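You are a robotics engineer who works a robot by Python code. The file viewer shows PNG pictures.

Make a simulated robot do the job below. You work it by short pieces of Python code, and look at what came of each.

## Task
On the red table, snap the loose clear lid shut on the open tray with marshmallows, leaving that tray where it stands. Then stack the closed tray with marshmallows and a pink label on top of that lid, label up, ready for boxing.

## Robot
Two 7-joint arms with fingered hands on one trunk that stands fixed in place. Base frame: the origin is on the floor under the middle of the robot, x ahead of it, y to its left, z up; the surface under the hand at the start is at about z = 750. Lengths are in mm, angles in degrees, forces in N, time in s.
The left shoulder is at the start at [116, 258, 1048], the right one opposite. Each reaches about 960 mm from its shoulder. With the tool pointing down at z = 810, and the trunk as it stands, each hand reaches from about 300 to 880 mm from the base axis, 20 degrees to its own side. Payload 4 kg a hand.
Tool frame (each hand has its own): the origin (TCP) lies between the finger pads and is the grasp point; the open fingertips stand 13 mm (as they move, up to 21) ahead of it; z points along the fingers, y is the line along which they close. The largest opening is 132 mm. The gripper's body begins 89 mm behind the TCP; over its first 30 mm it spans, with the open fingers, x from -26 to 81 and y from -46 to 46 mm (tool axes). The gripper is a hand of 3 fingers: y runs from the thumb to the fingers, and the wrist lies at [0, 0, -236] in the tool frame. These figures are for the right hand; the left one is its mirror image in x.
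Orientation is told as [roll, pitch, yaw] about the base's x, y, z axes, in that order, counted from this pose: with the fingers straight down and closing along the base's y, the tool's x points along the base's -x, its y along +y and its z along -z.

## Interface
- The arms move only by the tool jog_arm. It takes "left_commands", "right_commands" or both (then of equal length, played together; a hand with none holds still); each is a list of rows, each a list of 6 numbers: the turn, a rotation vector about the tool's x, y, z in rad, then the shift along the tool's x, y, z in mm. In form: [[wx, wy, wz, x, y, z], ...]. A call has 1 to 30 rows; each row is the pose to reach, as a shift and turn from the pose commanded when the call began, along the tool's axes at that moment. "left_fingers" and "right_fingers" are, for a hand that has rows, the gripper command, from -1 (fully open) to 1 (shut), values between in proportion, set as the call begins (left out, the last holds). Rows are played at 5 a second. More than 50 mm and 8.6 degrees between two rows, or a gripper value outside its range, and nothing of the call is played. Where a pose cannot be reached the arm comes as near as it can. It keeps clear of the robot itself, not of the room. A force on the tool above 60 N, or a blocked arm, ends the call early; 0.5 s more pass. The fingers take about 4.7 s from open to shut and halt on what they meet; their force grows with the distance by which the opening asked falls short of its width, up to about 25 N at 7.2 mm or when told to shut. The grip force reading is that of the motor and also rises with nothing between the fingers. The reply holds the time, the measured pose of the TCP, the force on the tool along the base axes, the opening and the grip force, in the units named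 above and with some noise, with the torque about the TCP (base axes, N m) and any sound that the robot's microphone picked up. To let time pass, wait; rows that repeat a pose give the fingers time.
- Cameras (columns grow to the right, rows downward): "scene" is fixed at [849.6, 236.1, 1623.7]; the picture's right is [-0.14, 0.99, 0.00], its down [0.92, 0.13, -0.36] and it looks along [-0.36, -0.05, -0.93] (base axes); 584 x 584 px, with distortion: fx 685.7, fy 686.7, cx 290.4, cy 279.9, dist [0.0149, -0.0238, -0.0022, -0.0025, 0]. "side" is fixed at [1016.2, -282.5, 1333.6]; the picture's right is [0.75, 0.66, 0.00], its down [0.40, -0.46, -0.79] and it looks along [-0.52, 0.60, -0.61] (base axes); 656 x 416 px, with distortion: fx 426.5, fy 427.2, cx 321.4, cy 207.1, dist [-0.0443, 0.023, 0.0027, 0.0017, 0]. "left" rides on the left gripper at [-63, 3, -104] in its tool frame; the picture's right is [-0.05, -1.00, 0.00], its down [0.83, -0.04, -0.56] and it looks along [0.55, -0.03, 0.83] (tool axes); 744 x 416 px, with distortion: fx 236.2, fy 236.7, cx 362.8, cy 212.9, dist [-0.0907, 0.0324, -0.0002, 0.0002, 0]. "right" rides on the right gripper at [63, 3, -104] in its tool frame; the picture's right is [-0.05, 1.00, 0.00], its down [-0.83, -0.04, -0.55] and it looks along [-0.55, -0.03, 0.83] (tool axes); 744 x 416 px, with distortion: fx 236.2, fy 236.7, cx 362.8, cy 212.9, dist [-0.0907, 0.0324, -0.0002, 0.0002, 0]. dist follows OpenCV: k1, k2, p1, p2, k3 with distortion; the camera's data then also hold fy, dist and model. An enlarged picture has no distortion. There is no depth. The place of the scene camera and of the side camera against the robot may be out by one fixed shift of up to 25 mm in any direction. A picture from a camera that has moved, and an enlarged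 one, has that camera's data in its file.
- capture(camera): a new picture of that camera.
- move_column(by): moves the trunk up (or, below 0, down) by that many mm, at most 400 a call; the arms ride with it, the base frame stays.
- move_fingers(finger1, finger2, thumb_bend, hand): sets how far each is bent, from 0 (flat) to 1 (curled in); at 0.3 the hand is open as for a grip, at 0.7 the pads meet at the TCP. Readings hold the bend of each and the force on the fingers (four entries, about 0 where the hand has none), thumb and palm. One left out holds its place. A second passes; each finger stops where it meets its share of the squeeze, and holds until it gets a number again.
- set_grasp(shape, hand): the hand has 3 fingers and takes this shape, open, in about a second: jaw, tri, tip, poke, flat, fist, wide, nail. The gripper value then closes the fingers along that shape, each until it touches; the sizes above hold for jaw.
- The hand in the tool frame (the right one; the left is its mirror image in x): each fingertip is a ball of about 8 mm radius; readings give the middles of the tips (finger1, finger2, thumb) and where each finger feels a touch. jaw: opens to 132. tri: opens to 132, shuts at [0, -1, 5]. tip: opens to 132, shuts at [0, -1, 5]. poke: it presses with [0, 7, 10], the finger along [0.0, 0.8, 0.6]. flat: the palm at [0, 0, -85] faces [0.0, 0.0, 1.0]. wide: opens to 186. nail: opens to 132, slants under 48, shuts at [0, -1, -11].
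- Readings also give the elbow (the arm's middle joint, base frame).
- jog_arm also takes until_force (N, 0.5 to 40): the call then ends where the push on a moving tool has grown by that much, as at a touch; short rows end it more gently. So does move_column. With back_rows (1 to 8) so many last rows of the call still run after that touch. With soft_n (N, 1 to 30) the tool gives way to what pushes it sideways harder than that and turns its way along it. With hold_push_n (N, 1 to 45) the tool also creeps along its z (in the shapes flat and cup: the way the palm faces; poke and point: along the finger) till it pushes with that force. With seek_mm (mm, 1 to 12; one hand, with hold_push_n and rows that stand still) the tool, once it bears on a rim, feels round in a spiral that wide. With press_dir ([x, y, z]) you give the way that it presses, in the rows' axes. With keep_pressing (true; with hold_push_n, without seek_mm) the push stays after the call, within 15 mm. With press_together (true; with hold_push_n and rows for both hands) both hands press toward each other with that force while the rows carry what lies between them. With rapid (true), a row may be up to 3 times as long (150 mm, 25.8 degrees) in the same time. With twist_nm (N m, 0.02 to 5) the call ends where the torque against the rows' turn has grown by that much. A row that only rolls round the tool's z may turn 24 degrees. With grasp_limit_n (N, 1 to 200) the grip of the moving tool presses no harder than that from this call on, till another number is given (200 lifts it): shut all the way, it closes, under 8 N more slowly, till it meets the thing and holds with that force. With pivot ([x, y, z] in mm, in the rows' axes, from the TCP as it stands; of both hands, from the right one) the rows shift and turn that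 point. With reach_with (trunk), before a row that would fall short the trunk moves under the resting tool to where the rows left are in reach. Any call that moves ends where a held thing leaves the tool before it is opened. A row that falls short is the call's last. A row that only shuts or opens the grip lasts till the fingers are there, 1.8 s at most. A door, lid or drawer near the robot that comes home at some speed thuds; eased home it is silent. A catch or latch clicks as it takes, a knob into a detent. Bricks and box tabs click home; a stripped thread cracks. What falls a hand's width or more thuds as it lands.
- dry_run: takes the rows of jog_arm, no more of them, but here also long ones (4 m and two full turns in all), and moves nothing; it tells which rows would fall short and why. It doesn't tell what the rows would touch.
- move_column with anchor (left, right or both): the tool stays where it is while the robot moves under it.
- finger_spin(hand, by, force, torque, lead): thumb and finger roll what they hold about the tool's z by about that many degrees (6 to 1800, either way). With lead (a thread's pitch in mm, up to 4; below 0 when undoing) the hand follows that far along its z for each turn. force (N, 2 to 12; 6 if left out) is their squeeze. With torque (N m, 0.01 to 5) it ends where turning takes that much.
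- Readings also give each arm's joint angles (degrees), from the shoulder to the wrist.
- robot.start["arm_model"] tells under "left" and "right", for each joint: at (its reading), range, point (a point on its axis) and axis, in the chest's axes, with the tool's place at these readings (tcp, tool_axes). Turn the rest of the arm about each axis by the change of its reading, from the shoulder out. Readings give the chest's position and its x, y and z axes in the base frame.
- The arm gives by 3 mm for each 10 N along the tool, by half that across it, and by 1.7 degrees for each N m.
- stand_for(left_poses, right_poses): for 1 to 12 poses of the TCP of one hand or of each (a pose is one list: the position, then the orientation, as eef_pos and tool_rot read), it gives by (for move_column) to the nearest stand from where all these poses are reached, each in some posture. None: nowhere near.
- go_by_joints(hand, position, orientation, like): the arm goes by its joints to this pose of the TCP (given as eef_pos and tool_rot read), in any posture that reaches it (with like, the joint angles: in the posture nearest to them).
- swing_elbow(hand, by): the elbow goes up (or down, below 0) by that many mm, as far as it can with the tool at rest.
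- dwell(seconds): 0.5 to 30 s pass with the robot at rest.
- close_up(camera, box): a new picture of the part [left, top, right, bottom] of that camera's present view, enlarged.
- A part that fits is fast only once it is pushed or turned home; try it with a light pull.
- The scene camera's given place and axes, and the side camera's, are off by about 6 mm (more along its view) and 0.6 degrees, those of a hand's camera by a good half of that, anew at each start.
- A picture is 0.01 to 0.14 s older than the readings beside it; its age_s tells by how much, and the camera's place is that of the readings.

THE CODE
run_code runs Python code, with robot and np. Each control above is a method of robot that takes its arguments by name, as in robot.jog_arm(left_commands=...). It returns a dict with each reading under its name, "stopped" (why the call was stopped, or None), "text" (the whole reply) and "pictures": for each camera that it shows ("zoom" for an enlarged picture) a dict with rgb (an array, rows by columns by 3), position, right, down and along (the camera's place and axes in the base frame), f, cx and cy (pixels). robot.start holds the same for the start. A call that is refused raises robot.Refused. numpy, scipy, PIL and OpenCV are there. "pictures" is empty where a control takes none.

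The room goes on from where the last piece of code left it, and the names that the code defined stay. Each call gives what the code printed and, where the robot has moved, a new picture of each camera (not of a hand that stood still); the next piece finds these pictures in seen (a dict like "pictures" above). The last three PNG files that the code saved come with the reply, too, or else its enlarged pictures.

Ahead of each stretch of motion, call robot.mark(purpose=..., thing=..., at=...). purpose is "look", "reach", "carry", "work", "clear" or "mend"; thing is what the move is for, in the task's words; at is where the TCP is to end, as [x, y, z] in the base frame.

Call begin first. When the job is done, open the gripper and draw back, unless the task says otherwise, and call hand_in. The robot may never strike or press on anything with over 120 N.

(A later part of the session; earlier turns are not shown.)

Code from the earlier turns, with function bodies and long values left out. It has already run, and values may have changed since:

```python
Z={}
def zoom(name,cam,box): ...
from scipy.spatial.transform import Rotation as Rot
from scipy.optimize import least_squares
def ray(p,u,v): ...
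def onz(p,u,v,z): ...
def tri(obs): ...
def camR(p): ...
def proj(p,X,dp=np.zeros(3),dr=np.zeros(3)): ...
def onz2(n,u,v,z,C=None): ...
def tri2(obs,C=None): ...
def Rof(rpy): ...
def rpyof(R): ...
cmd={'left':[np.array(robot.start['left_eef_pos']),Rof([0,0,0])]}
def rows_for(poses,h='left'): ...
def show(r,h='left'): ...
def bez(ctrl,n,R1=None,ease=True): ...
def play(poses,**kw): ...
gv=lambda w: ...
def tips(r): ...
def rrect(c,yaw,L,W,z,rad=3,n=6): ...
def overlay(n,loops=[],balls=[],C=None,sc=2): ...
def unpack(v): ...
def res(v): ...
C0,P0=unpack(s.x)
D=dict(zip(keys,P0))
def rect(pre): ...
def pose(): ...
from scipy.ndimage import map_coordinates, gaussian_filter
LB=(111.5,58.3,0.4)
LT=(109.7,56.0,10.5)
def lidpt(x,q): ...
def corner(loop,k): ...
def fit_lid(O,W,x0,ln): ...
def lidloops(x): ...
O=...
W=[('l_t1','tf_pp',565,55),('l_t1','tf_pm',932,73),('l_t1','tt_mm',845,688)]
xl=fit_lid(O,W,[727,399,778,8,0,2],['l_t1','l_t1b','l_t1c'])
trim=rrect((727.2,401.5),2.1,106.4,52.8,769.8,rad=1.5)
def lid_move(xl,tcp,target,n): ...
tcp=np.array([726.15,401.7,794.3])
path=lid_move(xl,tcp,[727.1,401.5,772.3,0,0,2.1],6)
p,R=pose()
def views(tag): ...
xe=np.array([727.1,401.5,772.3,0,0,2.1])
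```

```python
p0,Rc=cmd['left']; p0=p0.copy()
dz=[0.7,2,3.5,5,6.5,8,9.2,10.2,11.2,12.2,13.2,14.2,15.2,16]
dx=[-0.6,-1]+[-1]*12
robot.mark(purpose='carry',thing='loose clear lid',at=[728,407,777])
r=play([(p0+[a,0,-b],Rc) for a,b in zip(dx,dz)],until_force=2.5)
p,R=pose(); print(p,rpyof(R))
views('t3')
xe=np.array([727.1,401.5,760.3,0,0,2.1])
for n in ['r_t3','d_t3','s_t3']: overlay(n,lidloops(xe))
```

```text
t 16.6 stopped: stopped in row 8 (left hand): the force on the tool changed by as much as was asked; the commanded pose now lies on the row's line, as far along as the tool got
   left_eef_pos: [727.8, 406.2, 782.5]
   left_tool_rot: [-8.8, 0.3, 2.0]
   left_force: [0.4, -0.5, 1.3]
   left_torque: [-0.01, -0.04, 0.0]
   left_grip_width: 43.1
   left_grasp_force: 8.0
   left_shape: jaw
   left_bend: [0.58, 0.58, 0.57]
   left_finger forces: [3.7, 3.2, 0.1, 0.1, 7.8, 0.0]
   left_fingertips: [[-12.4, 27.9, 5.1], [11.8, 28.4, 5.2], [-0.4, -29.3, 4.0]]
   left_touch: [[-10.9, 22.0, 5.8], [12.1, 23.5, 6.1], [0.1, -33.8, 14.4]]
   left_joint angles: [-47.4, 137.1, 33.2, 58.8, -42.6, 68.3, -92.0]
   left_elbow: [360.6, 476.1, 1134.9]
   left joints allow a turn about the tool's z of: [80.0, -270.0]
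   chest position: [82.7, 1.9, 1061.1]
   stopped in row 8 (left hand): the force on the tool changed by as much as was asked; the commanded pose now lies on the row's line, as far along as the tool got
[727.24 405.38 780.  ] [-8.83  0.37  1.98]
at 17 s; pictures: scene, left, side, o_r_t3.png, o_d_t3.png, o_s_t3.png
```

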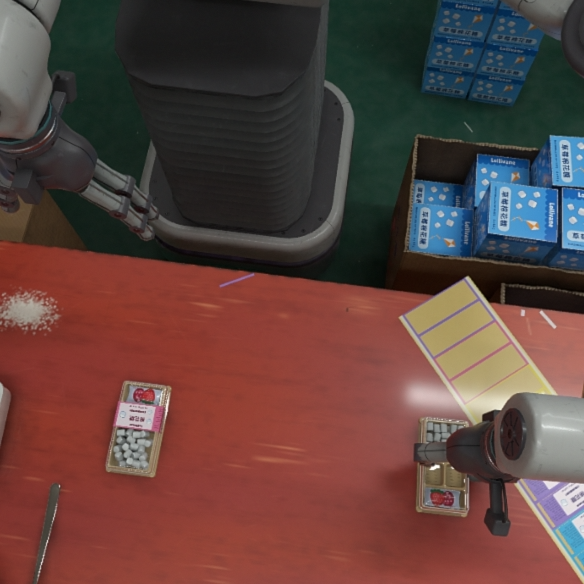

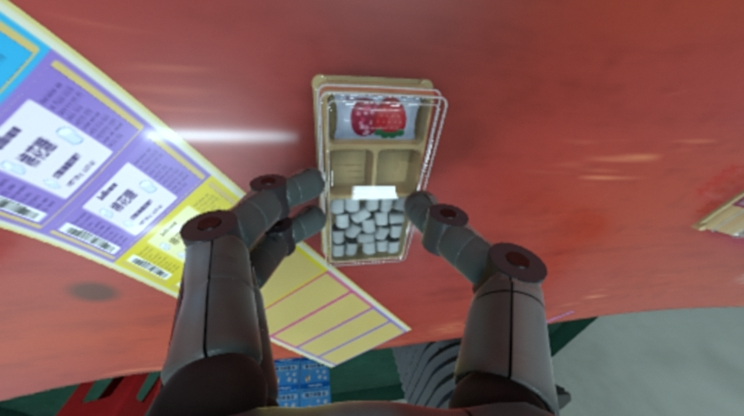

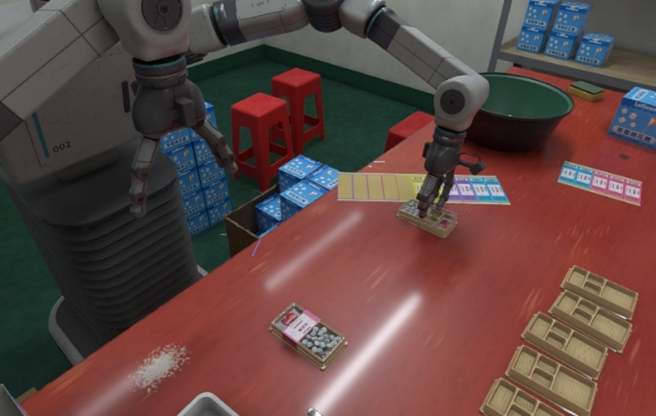

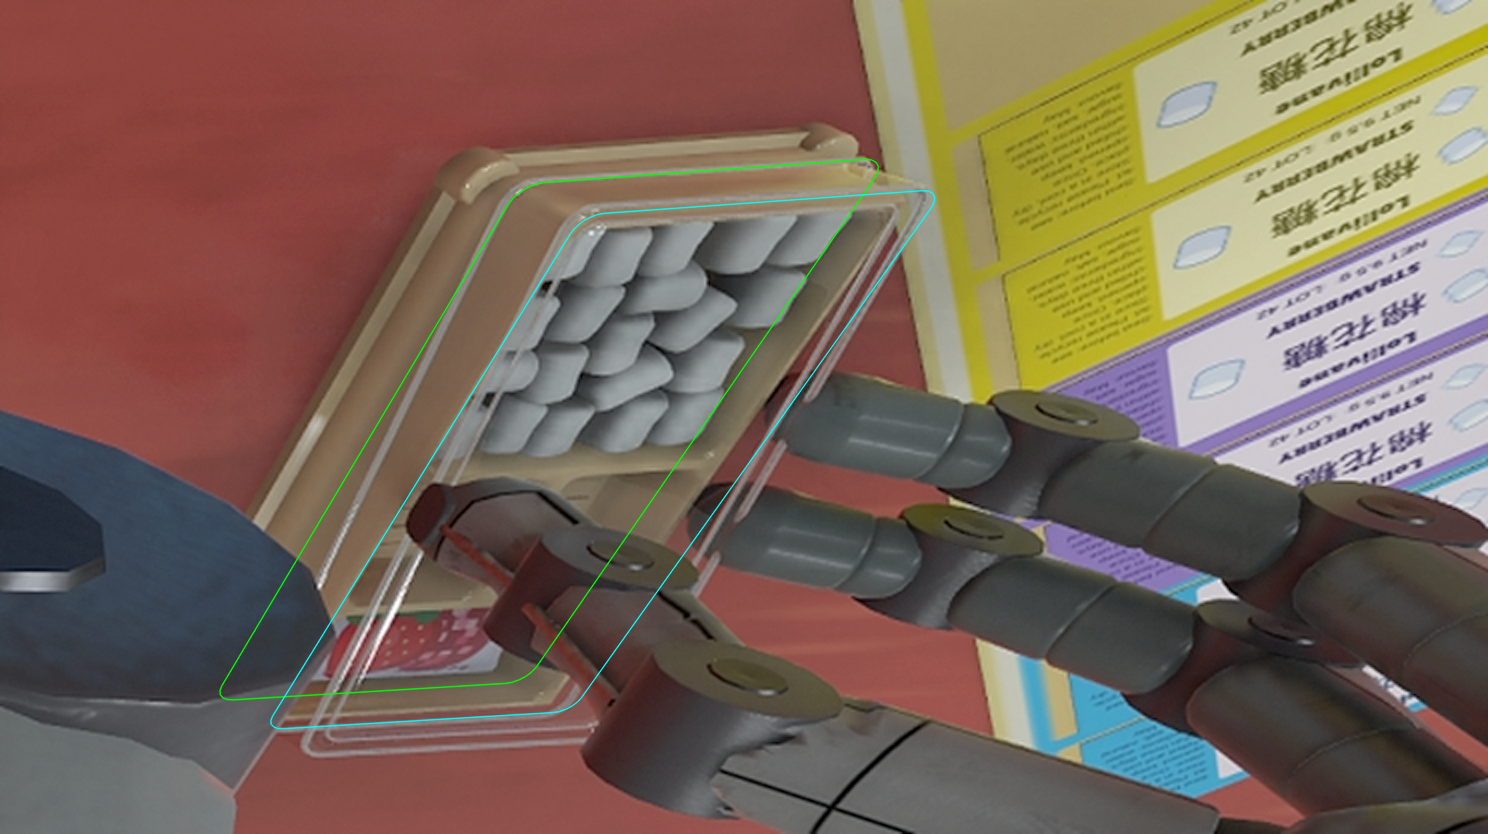

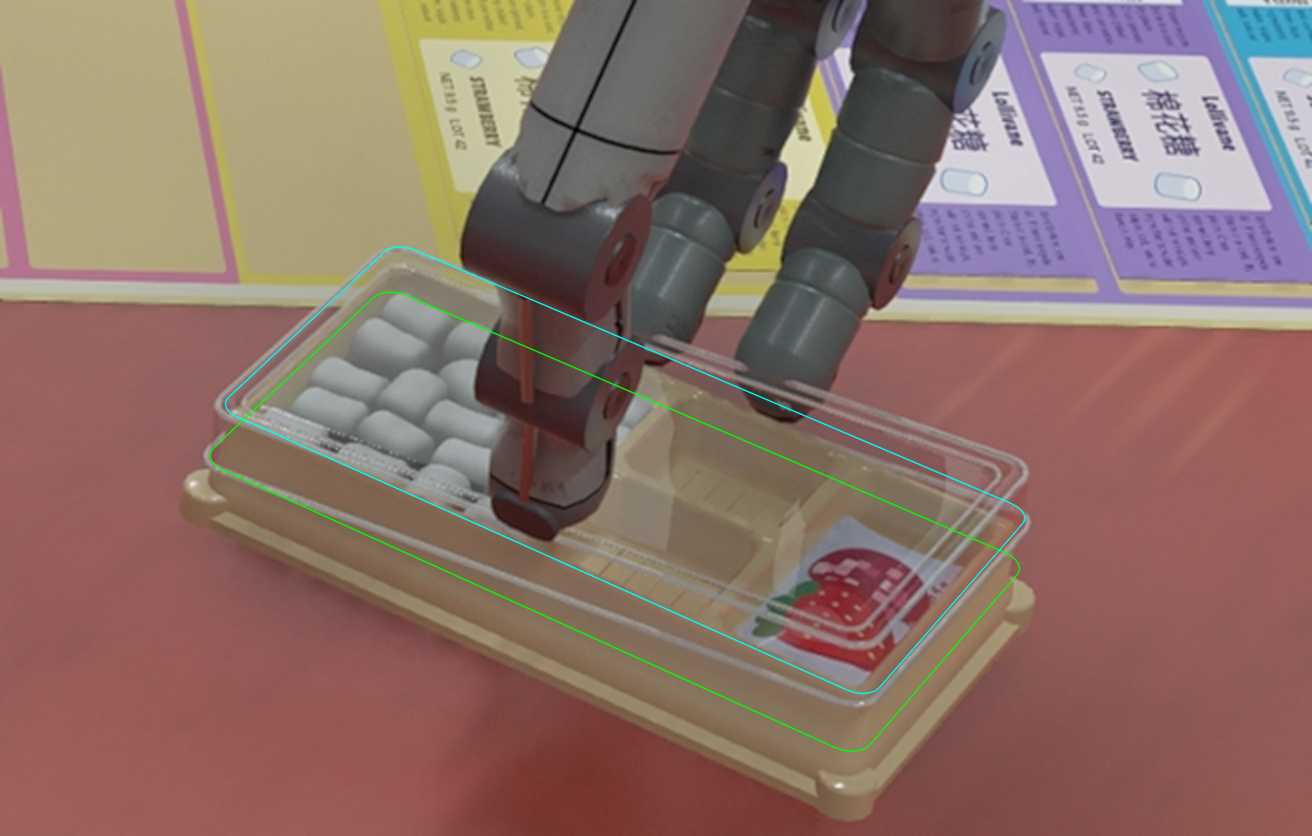

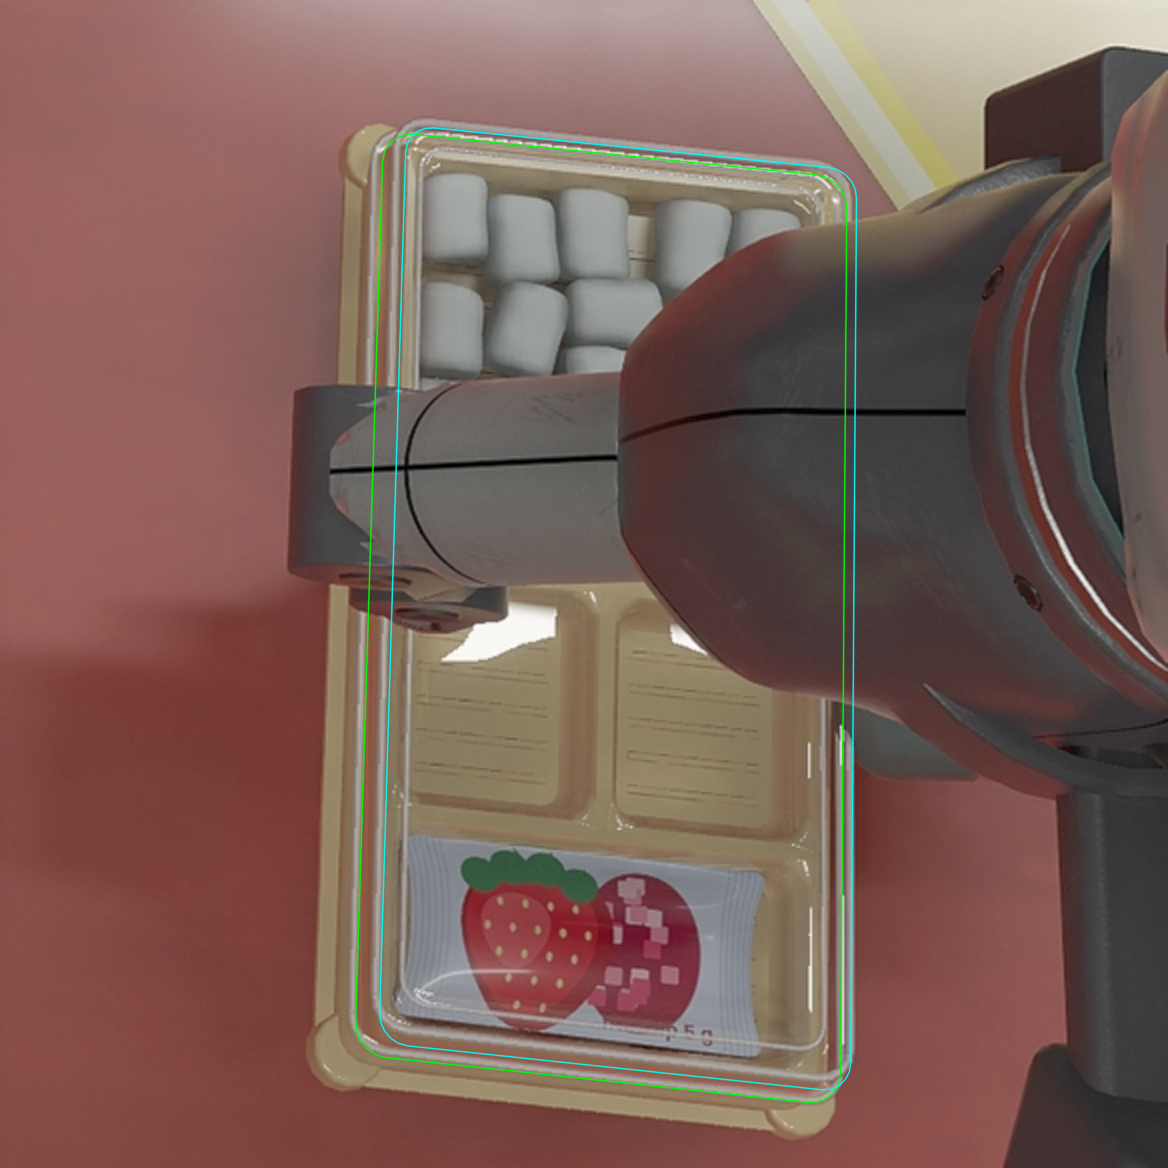

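```python
LI=(103.3,49.7,10.5)
def ridge_fit(names,x0,iters=4,w0=4,free=None,loopsdef=None,verbose=True):
    x=np.array(x0,float); loopsdef=loopsdef or [LB,LT]
    Q=[];Tn=[]
    for L,Wd,z in loopsdef:
        for s in (-1,1):
            for a in np.arange(-L/2+6,L/2-5,3): Q.append([a,s*Wd/2,z]);Tn.append([1,0,0])
            for a in np.arange(-Wd/2+6,Wd/2-5,2): Q.append([s*L/2,a,z]);Tn.append([0,1,0])
    Q=np.array(Q);Tn=np.array(Tn,float); G={}
    for n in names:
        im=Z[n]['rgb'].astype(float); g=im[...,2]-0.55*im[...,0]
        G[n]=gaussian_filter(g,1.0)-gaussian_filter(g,2.5)
    for it in range(iters):
        obs=[]; w=w0 if it<2 else 2.5
        for n in names:
            cc=C0.get(n,C0[n[0]]); uv=proj(Z[n],lidpt(x,Q),*cc); t=proj(Z[n],lidpt(x,Q+Tn),*cc)-uv; t/=np.linalg.norm(t,axis=1)[:,None]; nn=np.c_[-t[:,1],t[:,0]]
            ss=np.arange(-w,w+.01,.25); val=0
            for a in (-3,-1.5,0,1.5,3):
                pp=uv[:,None]+ss[None,:,None]*nn[:,None]+a*t[:,None]; val=val+map_coordinates(G[n],[pp[...,1],pp[...,0]],order=1,mode='constant')/5
            j=val.argmax(1); ok=(val.max(1)>2.5)&(j>0)&(j<len(ss)-1)
            obs.append((n,cc,Q[ok],(uv+ss[j][:,None]*nn)[ok],nn[ok]))
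        def f(v): return np.concatenate([((proj(Z[n],lidpt(v,q),*cc)-m)*nn).sum(1) for n,cc,q,m,nn in obs])
        s=least_squares(f,x,loss='cauchy',f_scale=0.8); x=s.x
    if verbose: print('fit',x,[len(o[2]) for o in obs],'med',np.median(np.abs(s.fun)).round(2))
    return x
x_0=ridge_fit(['s_lid','d_lid','r_lid'],[569,321.4,751,0,0,0])
x_2=ridge_fit(['s_t2','d_t2','r_t2'],[728.1,401.6,773.7,0,0,2.1])
x_3=ridge_fit(['s_t3','d_t3','r_t3'],[727.3,400.6,764.5,0,-4.8,2.1])
x_c=ridge_fit(['s_closed','d_closed','r_closed'],[733.7,11.9,760.3,0,0,1.0])
for n in ['d_t3','s_t3']: overlay(n,lidloops(x_3))
overlay('d_closed',lidloops(x_c))
```

```text
fit [568.98 321.29 751.26   0.29   0.02  -0.03] [222, 201, 219] med 0.5
fit [727.5  401.74 773.59   0.21   0.2    1.74] [168, 187, 190] med 0.5
fit [727.23 399.9  765.07  -0.34  -5.2    1.61] [169, 171, 171] med 0.74
fit [733.55  11.75 760.65  -0.06   0.13   1.03] [171, 163, 177] med 0.5
at 17 s; pictures: o_d_t3.png, o_s_t3.png, o_d_closed.png
```

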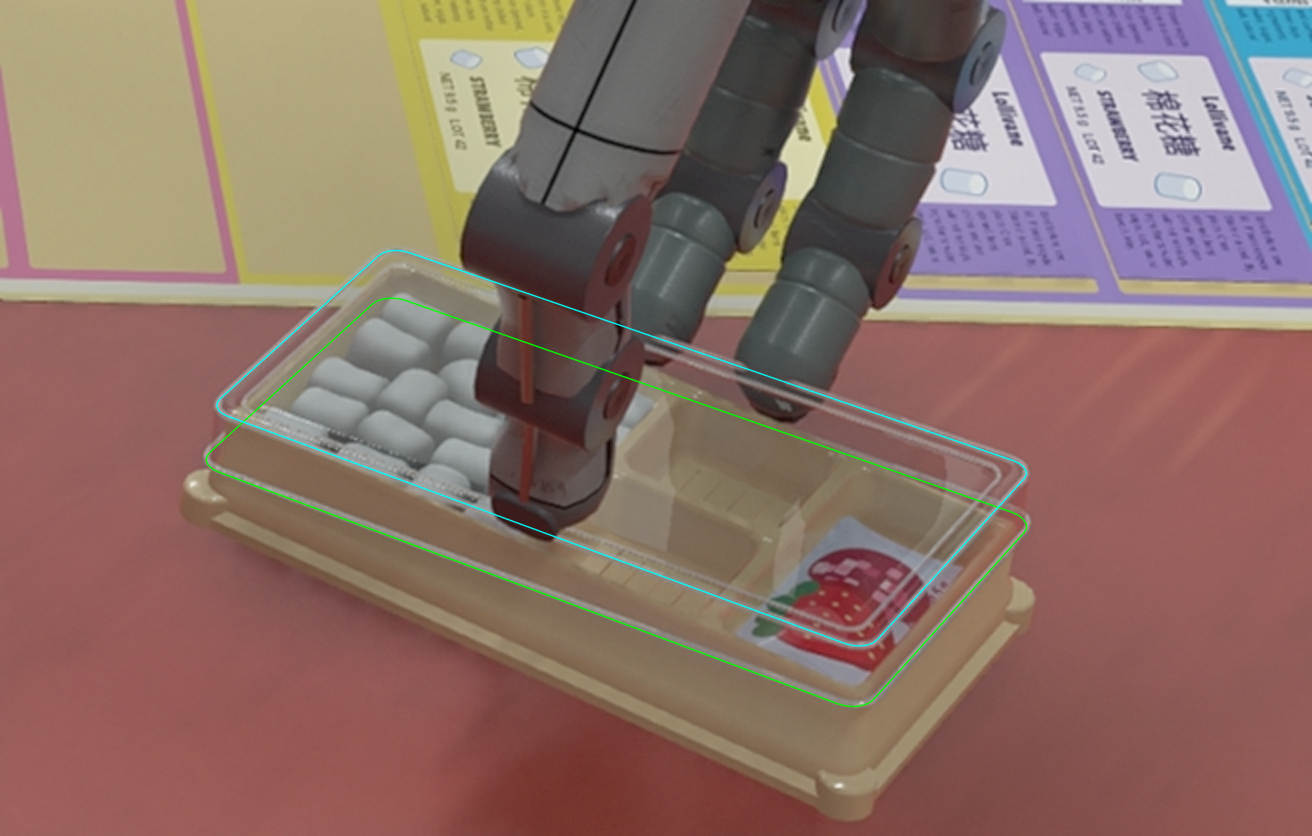

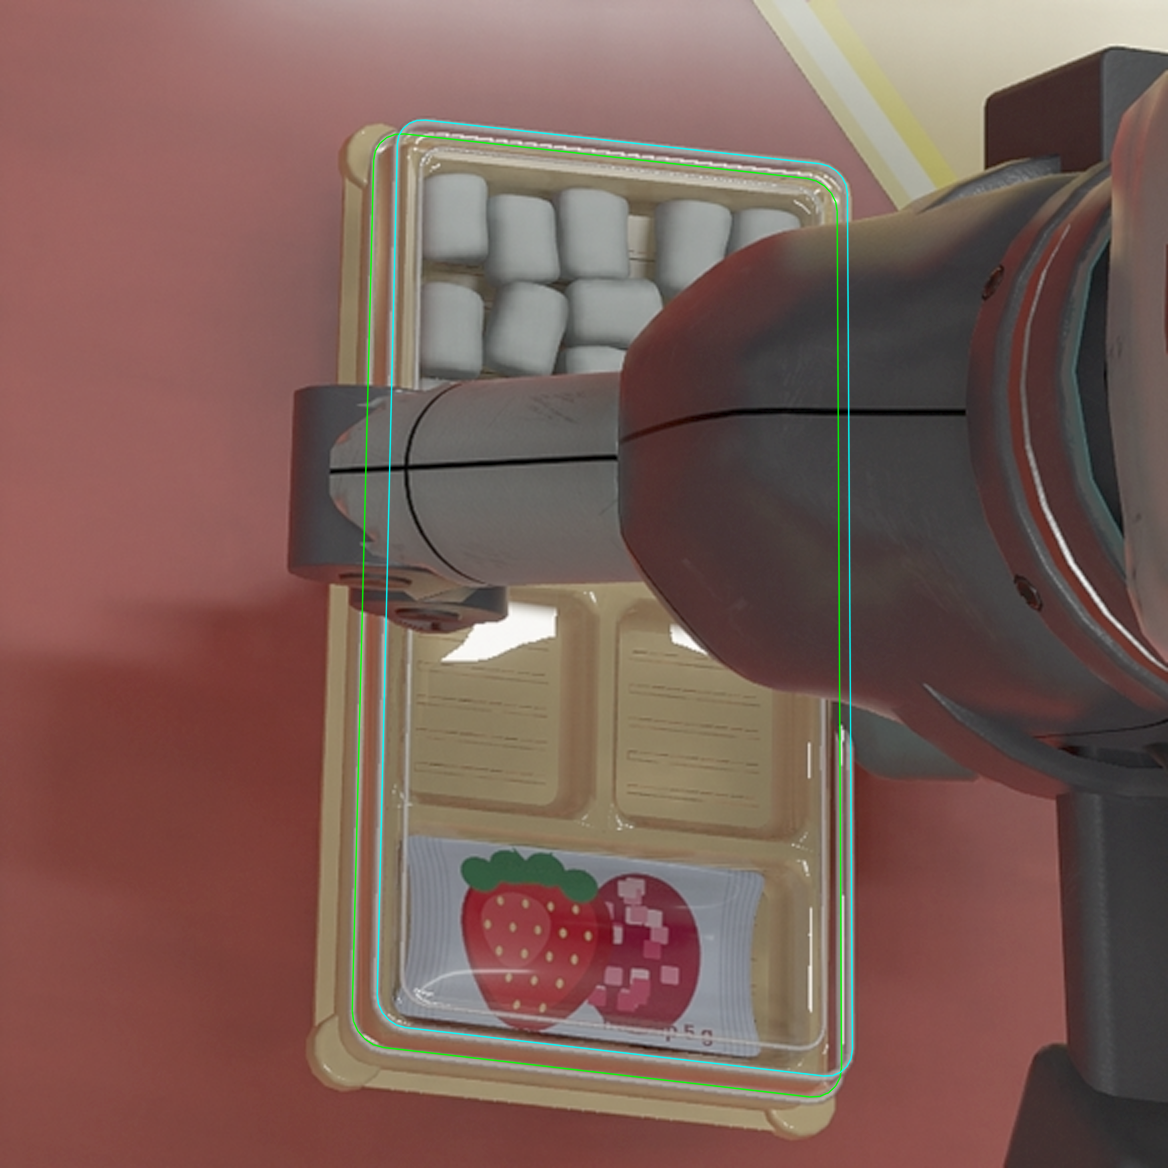

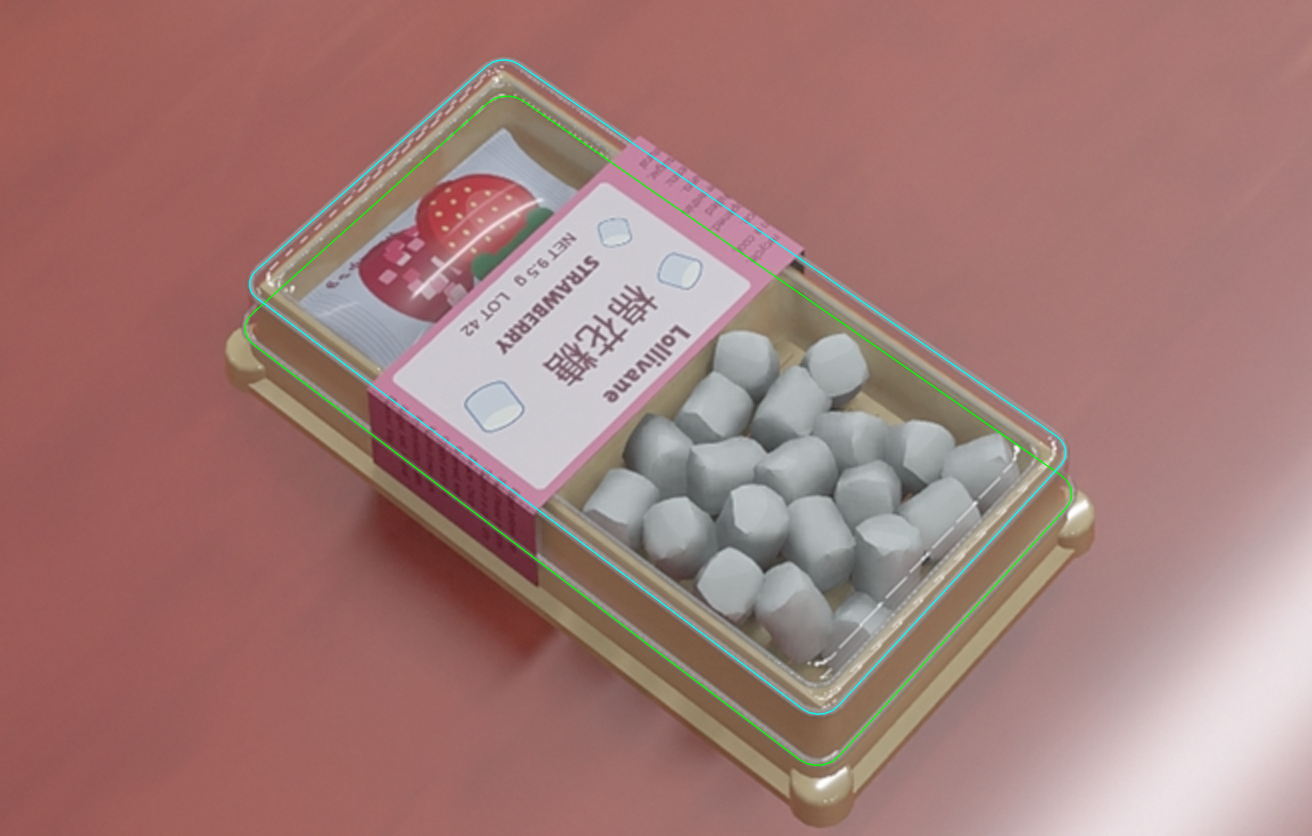

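```python
zoom('l_e3','left',[305,62,455,146]); zoom('d_e3','side',[425,205,470,240]); zoom('l_n3','left',[310,215,430,280])
for n in ['l_e3','d_e3','l_n3']: overlay(n)
```

```text
l_e3 {'position': array([790.2, 426.5, 881.9]), 'right': array([ 0.09, -0.98,  0.15]), 'down': array([-0.83,  0.01,  0.56]), 'along': array([-0.55, -0.18, -0.81]), 'f': 1093.1, 'cx': 288.0, 'cy': 728.0, 'age_s': 0.043, 'rgb': (417, 744, 3)}
d_e3 {'position': array([1016.2, -282.5, 1333.6]), 'right': array([0.75, 0.66, 0.  ]), 'down': array([ 0.4 , -0.46, -0.79]), 'along': array([-0.52,  0.6 , -0.61]), 'f': 5079.0, 'cx': -1177.6, 'cy': 26.8, 'age_s': 0.021, 'rgb': (418, 656, 3)}
l_n3 {'position': array([790.2, 426.5, 881.9]), 'right': array([ 0.09, -0.98,  0.15]), 'down': array([-0.83,  0.01,  0.56]), 'along': array([-0.55, -0.18, -0.81]), 'f': 1444.2, 'cx': 326.9, 'cy': -5.4, 'age_s': 0.043, 'rgb': (417, 744, 3)}
at 17 s; pictures: o_l_e3.png, o_d_e3.png, o_l_n3.png
```

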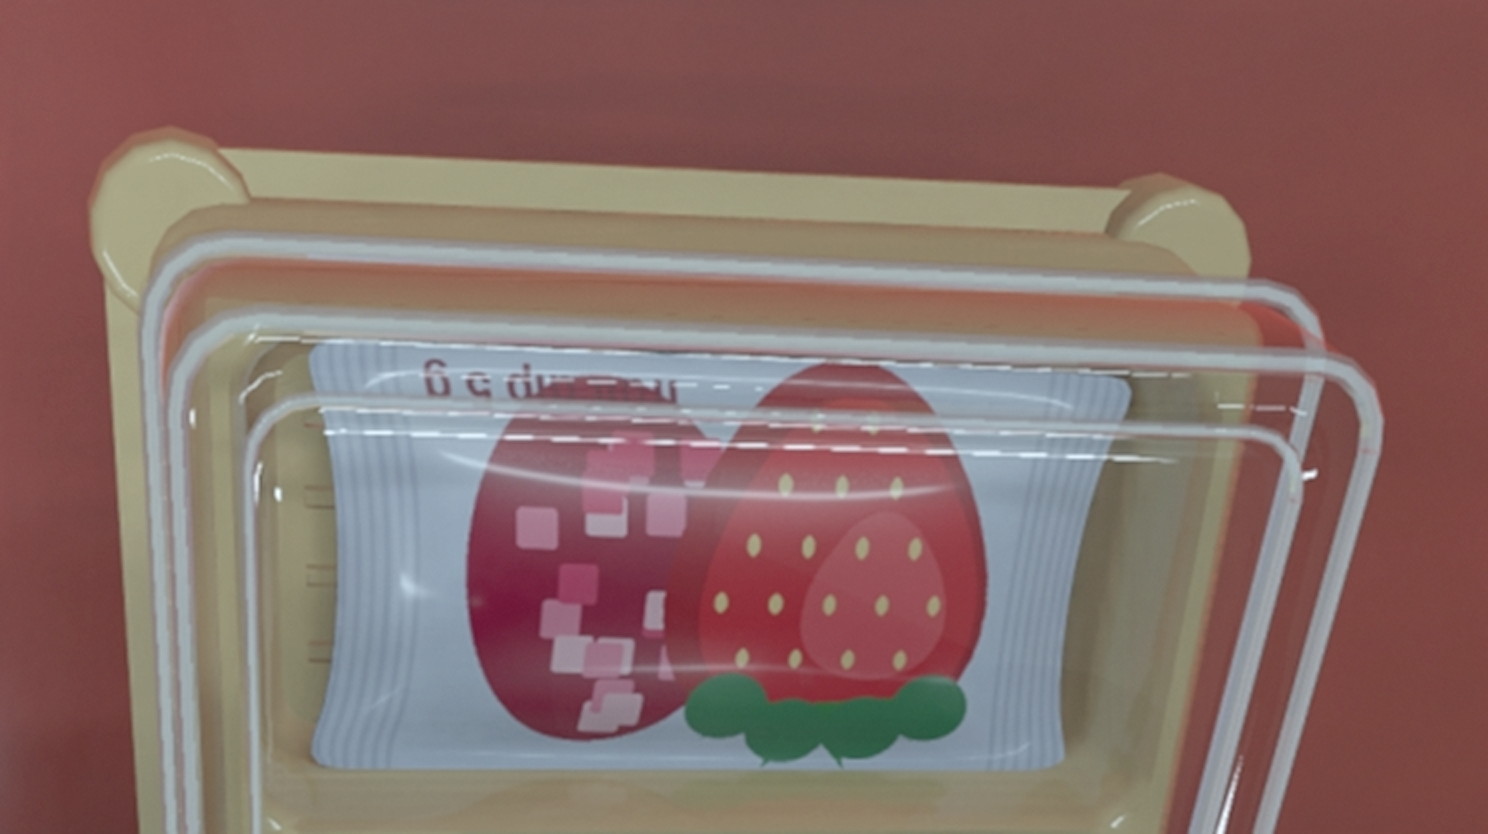

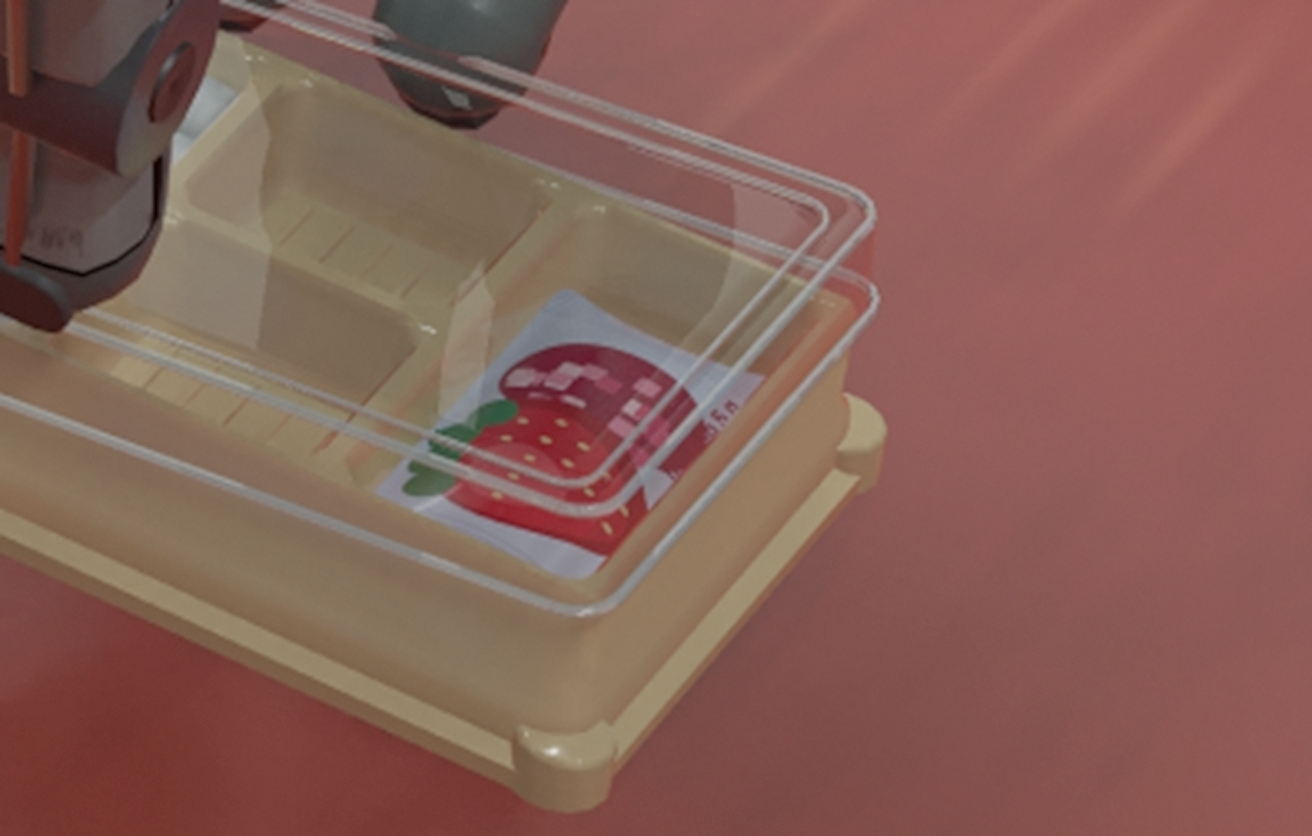

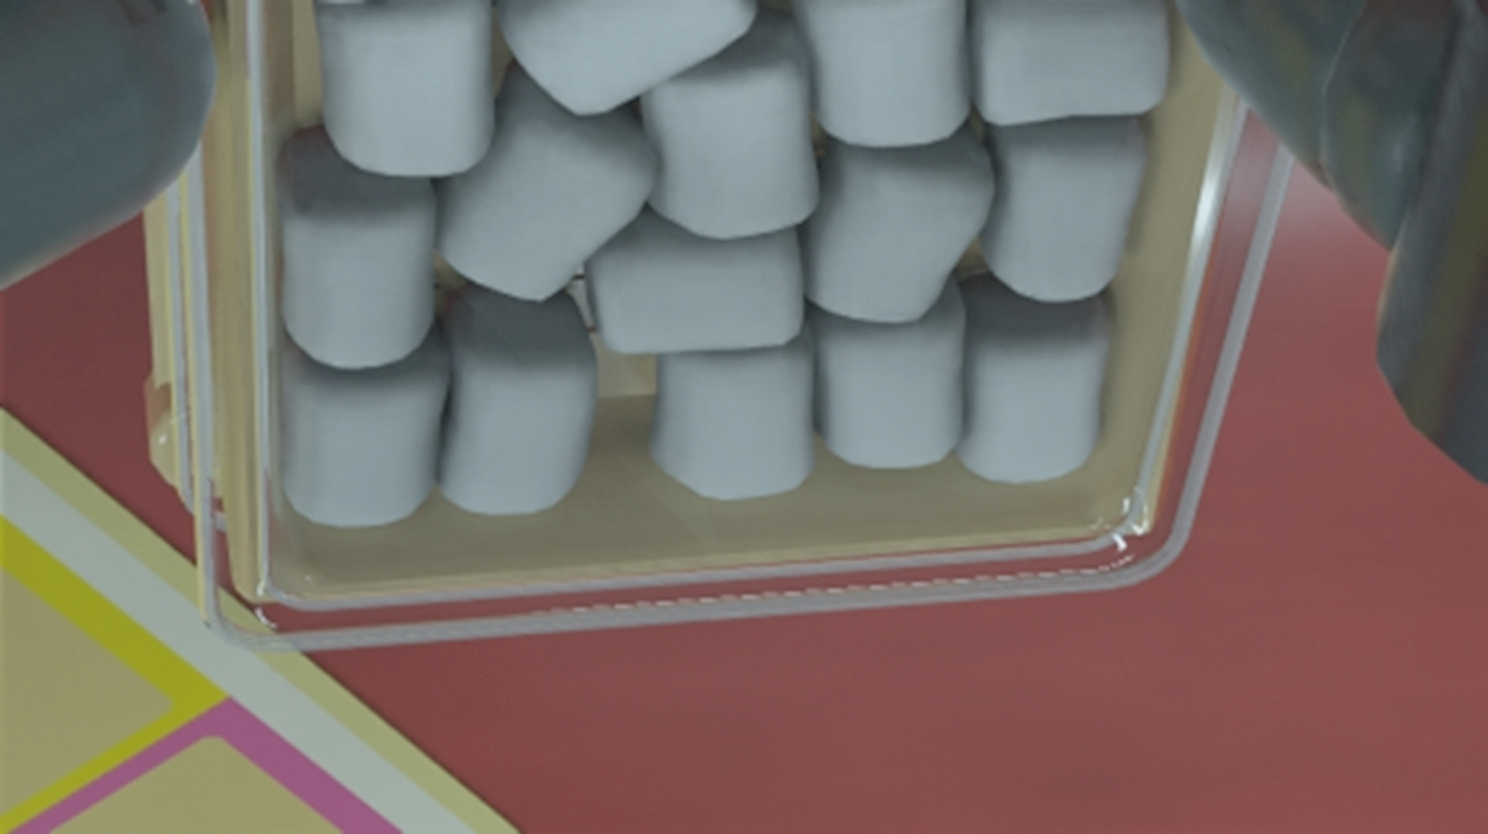

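```python
p0,Rc=cmd['left']; p0=p0.copy()
steps=[(0.8,0.2,0),(1.5,0.4,0),(1.7,0.5,-0.3),(1.7,0.5,-1.2),(1.8,0.5,-2.1),(1.9,0.5,-3),(2,0.5,-3.9),(2,0.5,-4.8),(2,0.5,-5.7),(2,0.5,-6.5)]
robot.mark(purpose='carry',thing='loose clear lid',at=[729.5,406.5,777])
r=play([(p0+s,Rc) for s in steps],until_force=3.5)
p,R=pose(); print(p,rpyof(R))
views('t4')
for n in ['r_t4','d_t4','s_t4']: overlay(n,lidloops(x_3))
```

```text
t 18.7 stopped: stopped in row 8 (left hand): the force on the tool changed by as much as was asked; the commanded pose now lies on the row's line, as far along as the tool got
   left_eef_pos: [730.9, 407.7, 782.6]
   left_tool_rot: [-8.8, 0.3, 2.0]
   left_force: [-0.5, 0.7, 0.6]
   left_torque: [-0.02, -0.03, -0.02]
   left_grip_width: 43.1
   left_grasp_force: 7.9
   left_shape: jaw
   left_bend: [0.58, 0.58, 0.57]
   left_finger forces: [3.9, 3.2, 0.0, 0.0, 7.9, 0.0]
   left_fingertips: [[-12.4, 27.9, 5.1], [11.8, 28.4, 5.2], [-0.8, -32.0, 3.7]]
   left_touch: [[-10.7, 21.7, 6.1], [12.1, 22.7, 5.9], [-1.5, -33.5, 14.3]]
   left_joint angles: [-47.9, 137.4, 33.3, 57.8, -42.2, 68.6, -92.5]
   left_elbow: [366.7, 475.3, 1130.7]
   left joints allow a turn about the tool's z of: [80.0, -270.0]
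   chest position: [82.7, 1.9, 1061.1]
   stopped in row 8 (left hand): the force on the tool changed by as much as was asked; the commanded pose now lies on the row's line, as far along as the tool got
[729.49 408.48 780.45] [-8.92  0.3   2.03]
at 19 s; pictures: scene, side, o_r_t4.png, o_d_t4.png, o_s_t4.png
```

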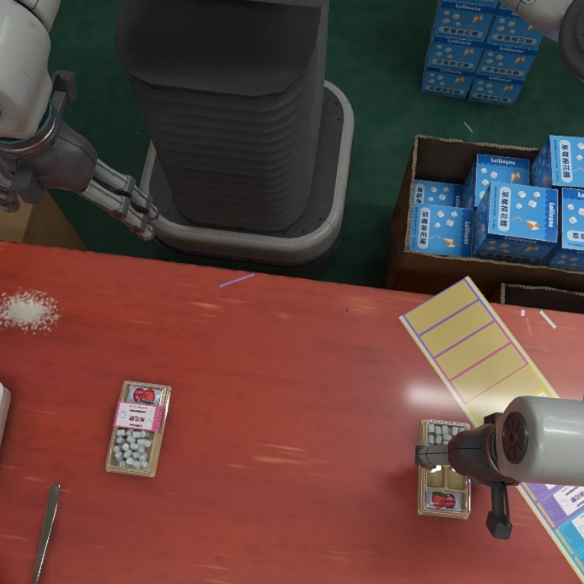

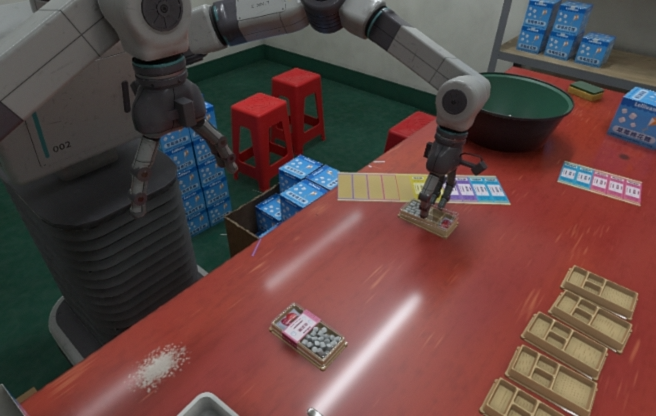

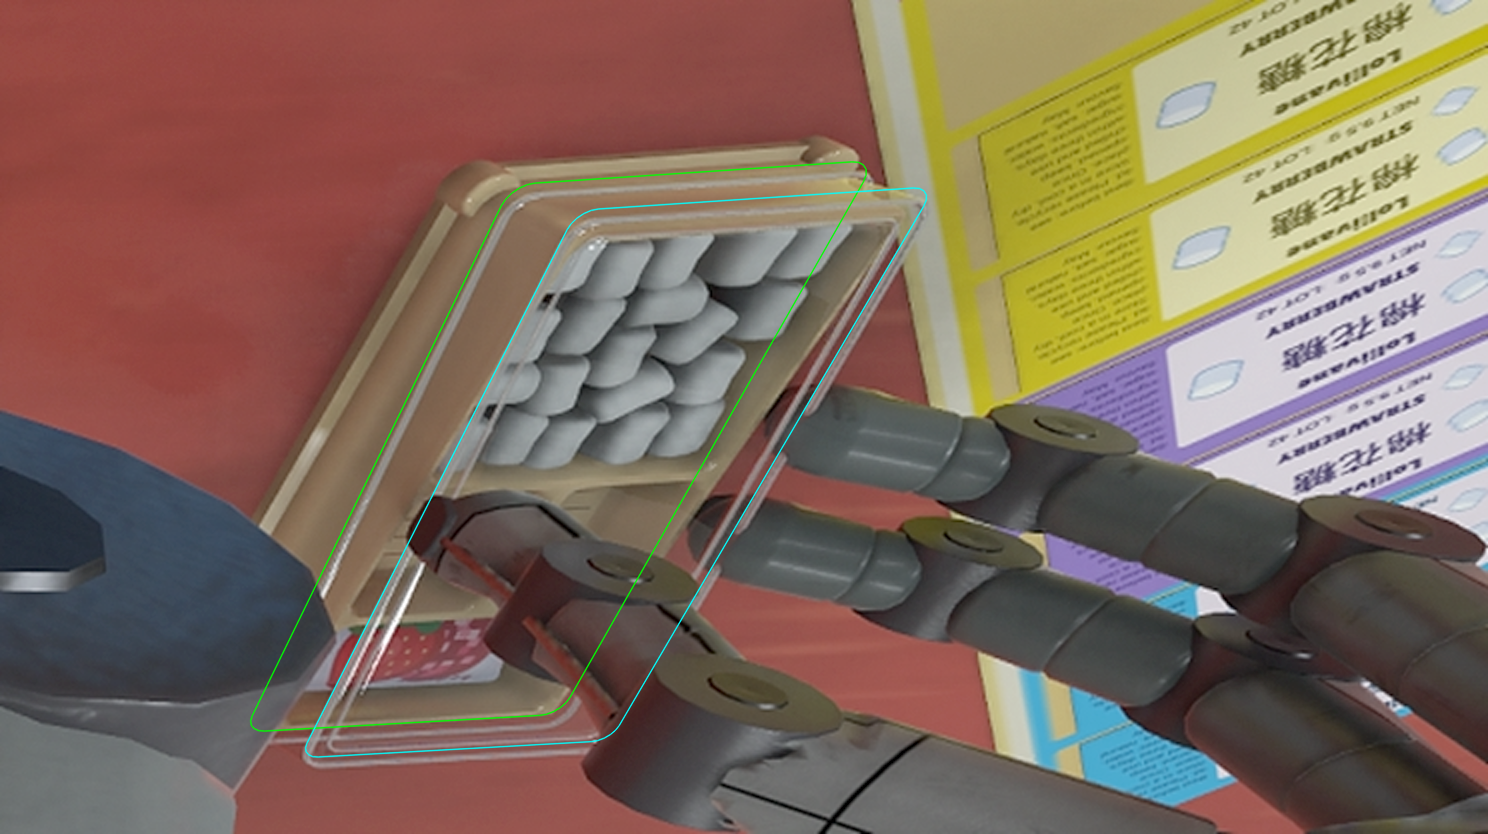

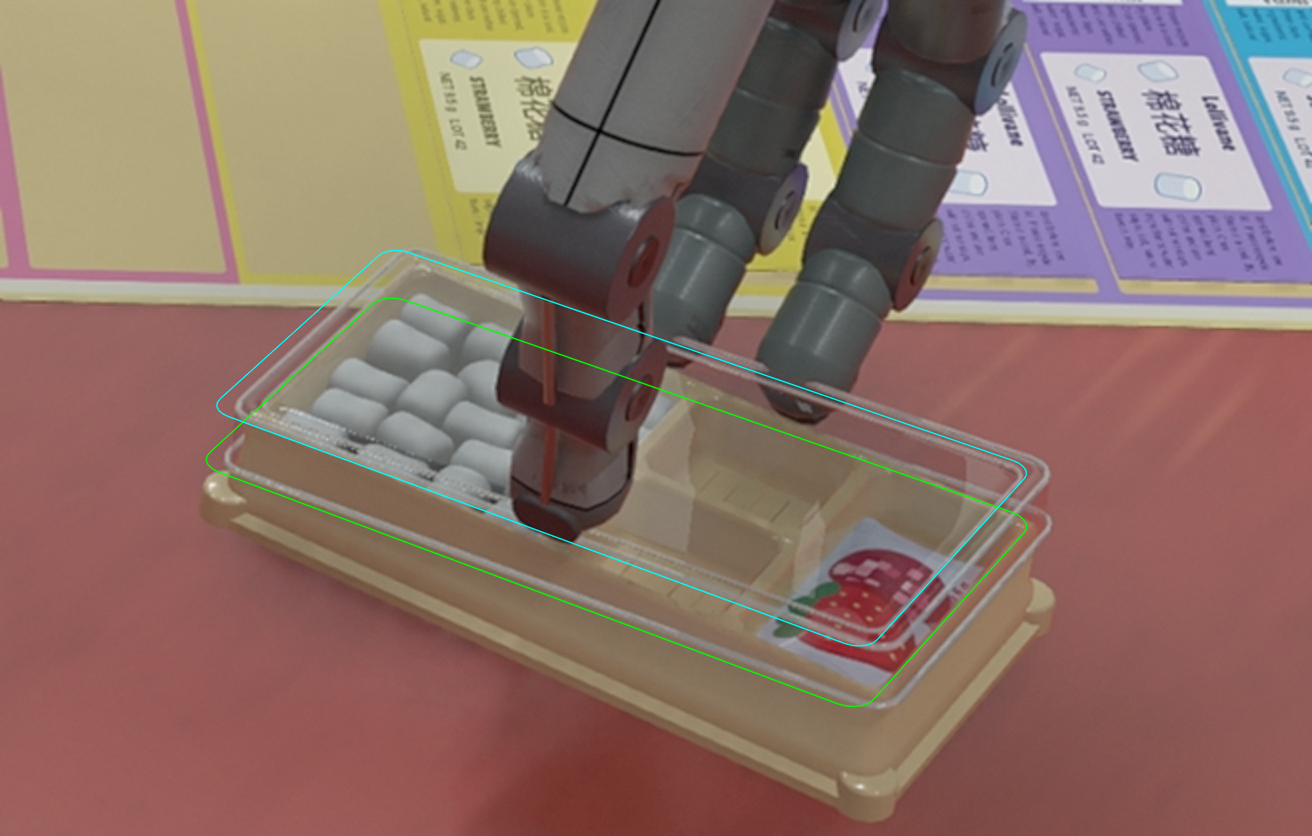

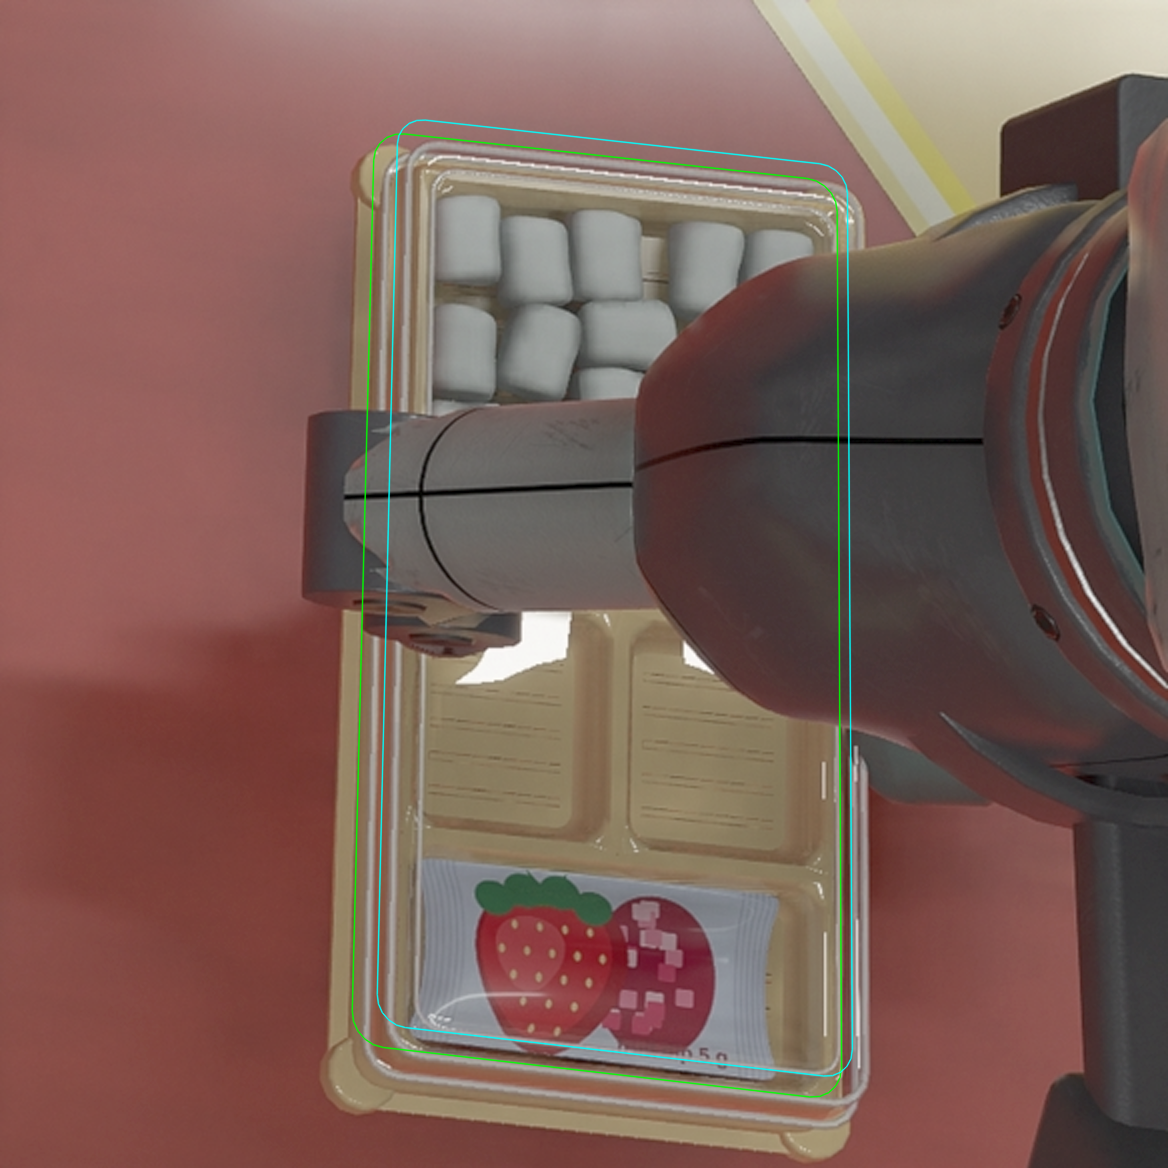

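```python
x_4=ridge_fit(['s_t4','d_t4','r_t4'],x_3+[2.6,2,0,0,0,0])
def tray_fit(names,x0=(0,0,0),verbose=True):
    # photometric match of feet and flange against the start pictures
    c0=np.array([727.1,401.5,0]); R_0=Rot.from_euler('z',2.1,degrees=True)
    ref={'s':'s_tray','d':'d_tray','r':'r_tray'}
    feet={'s':[(-1,-1),(1,-1),(1,1)],'d':[(-1,-1),(1,-1),(1,1)]}
    data=[]
    for n in names:
        q=[]
        for sx,sy in feet[n[0]]:
            for a in np.arange(-6,6.1,.3):
                for b in np.arange(-6,6.1,.3):
                    X=np.array([sx*54.6+a,sy*27.8+b])
                    if X[0]>57 or X[1]<-30.3: q.append([X[0],X[1],754])
        q=R_0.apply(np.array(q)); g0=gaussian_filter(Z[ref[n[0]]]['rgb'][...,1].astype(float),1.5); g1=gaussian_filter(Z[n]['rgb'][...,1].astype(float),1.5)
        uv=proj(Z[ref[n[0]]],q+c0,*C0[n[0]]); v0=map_coordinates(g0,[uv[:,1],uv[:,0]],order=1); data.append((n,q,(v0-v0.mean())/v0.std(),g1))
    def f(v):
        r=[]
        for n,q,v0,g1 in data:
            uv=proj(Z[n],Rot.from_euler('z',v[2],degrees=True).apply(q)+c0+[v[0],v[1],0],*C0[n[0]]); v1=map_coordinates(g1,[uv[:,1],uv[:,0]],order=1); r.append((v1-v1.mean())/v1.std()-v0)
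        return np.concatenate(r)
    s=least_squares(f,np.array(x0,float)+1e-3,loss='soft_l1',f_scale=.2)
    if verbose: print('tray shift',s.x,'-> pose',s.x+[727.1,401.5,2.1],'rms',s.fun.std().round(2))
    return s.x+[727.1,401.5,2.1]
t2=tray_fit(['s_t2','d_t2']); t3=tray_fit(['s_t3','d_t3'],(.5,-1,0)); t4=tray_fit(['s_t4','d_t4'],(3,.8,0))
zoom('l_e4','left',[305,62,455,146]); zoom('l_n4','left',[310,215,430,280])
for n in ['l_e4','l_n4']: overlay(n)
```

```text
fit [729.85 401.69 765.13  -0.27  -5.19   1.71] [170, 171, 174] med 0.52
tray shift [-0.01  0.07 -0.07] -> pose [727.09 401.57   2.03] rms 0.39
tray shift [ 0.62 -1.14 -0.17] -> pose [727.72 400.36   1.93] rms 0.42
tray shift [ 3.03  0.72 -0.11] -> pose [730.13 402.22   1.99] rms 0.54
l_e4 {'position': array([792.3, 429.8, 882.4]), 'right': array([ 0.09, -0.98,  0.15]), 'down': array([-0.83,  0.01,  0.56]), 'along': array([-0.55, -0.18, -0.81]), 'f': 1093.1, 'cx': 288.0, 'cy': 728.0, 'age_s': 0.034, 'rgb': (417, 744, 3)}
l_n4 {'position': array([792.3, 429.8, 882.4]), 'right': array([ 0.09, -0.98,  0.15]), 'down': array([-0.83,  0.01,  0.56]), 'along': array([-0.55, -0.18, -0.81]), 'f': 1444.2, 'cx': 326.9, 'cy': -5.4, 'age_s': 0.034, 'rgb': (417, 744, 3)}
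at 19 s; pictures: l_n4.png, o_l_e4.png, o_l_n4.png
```

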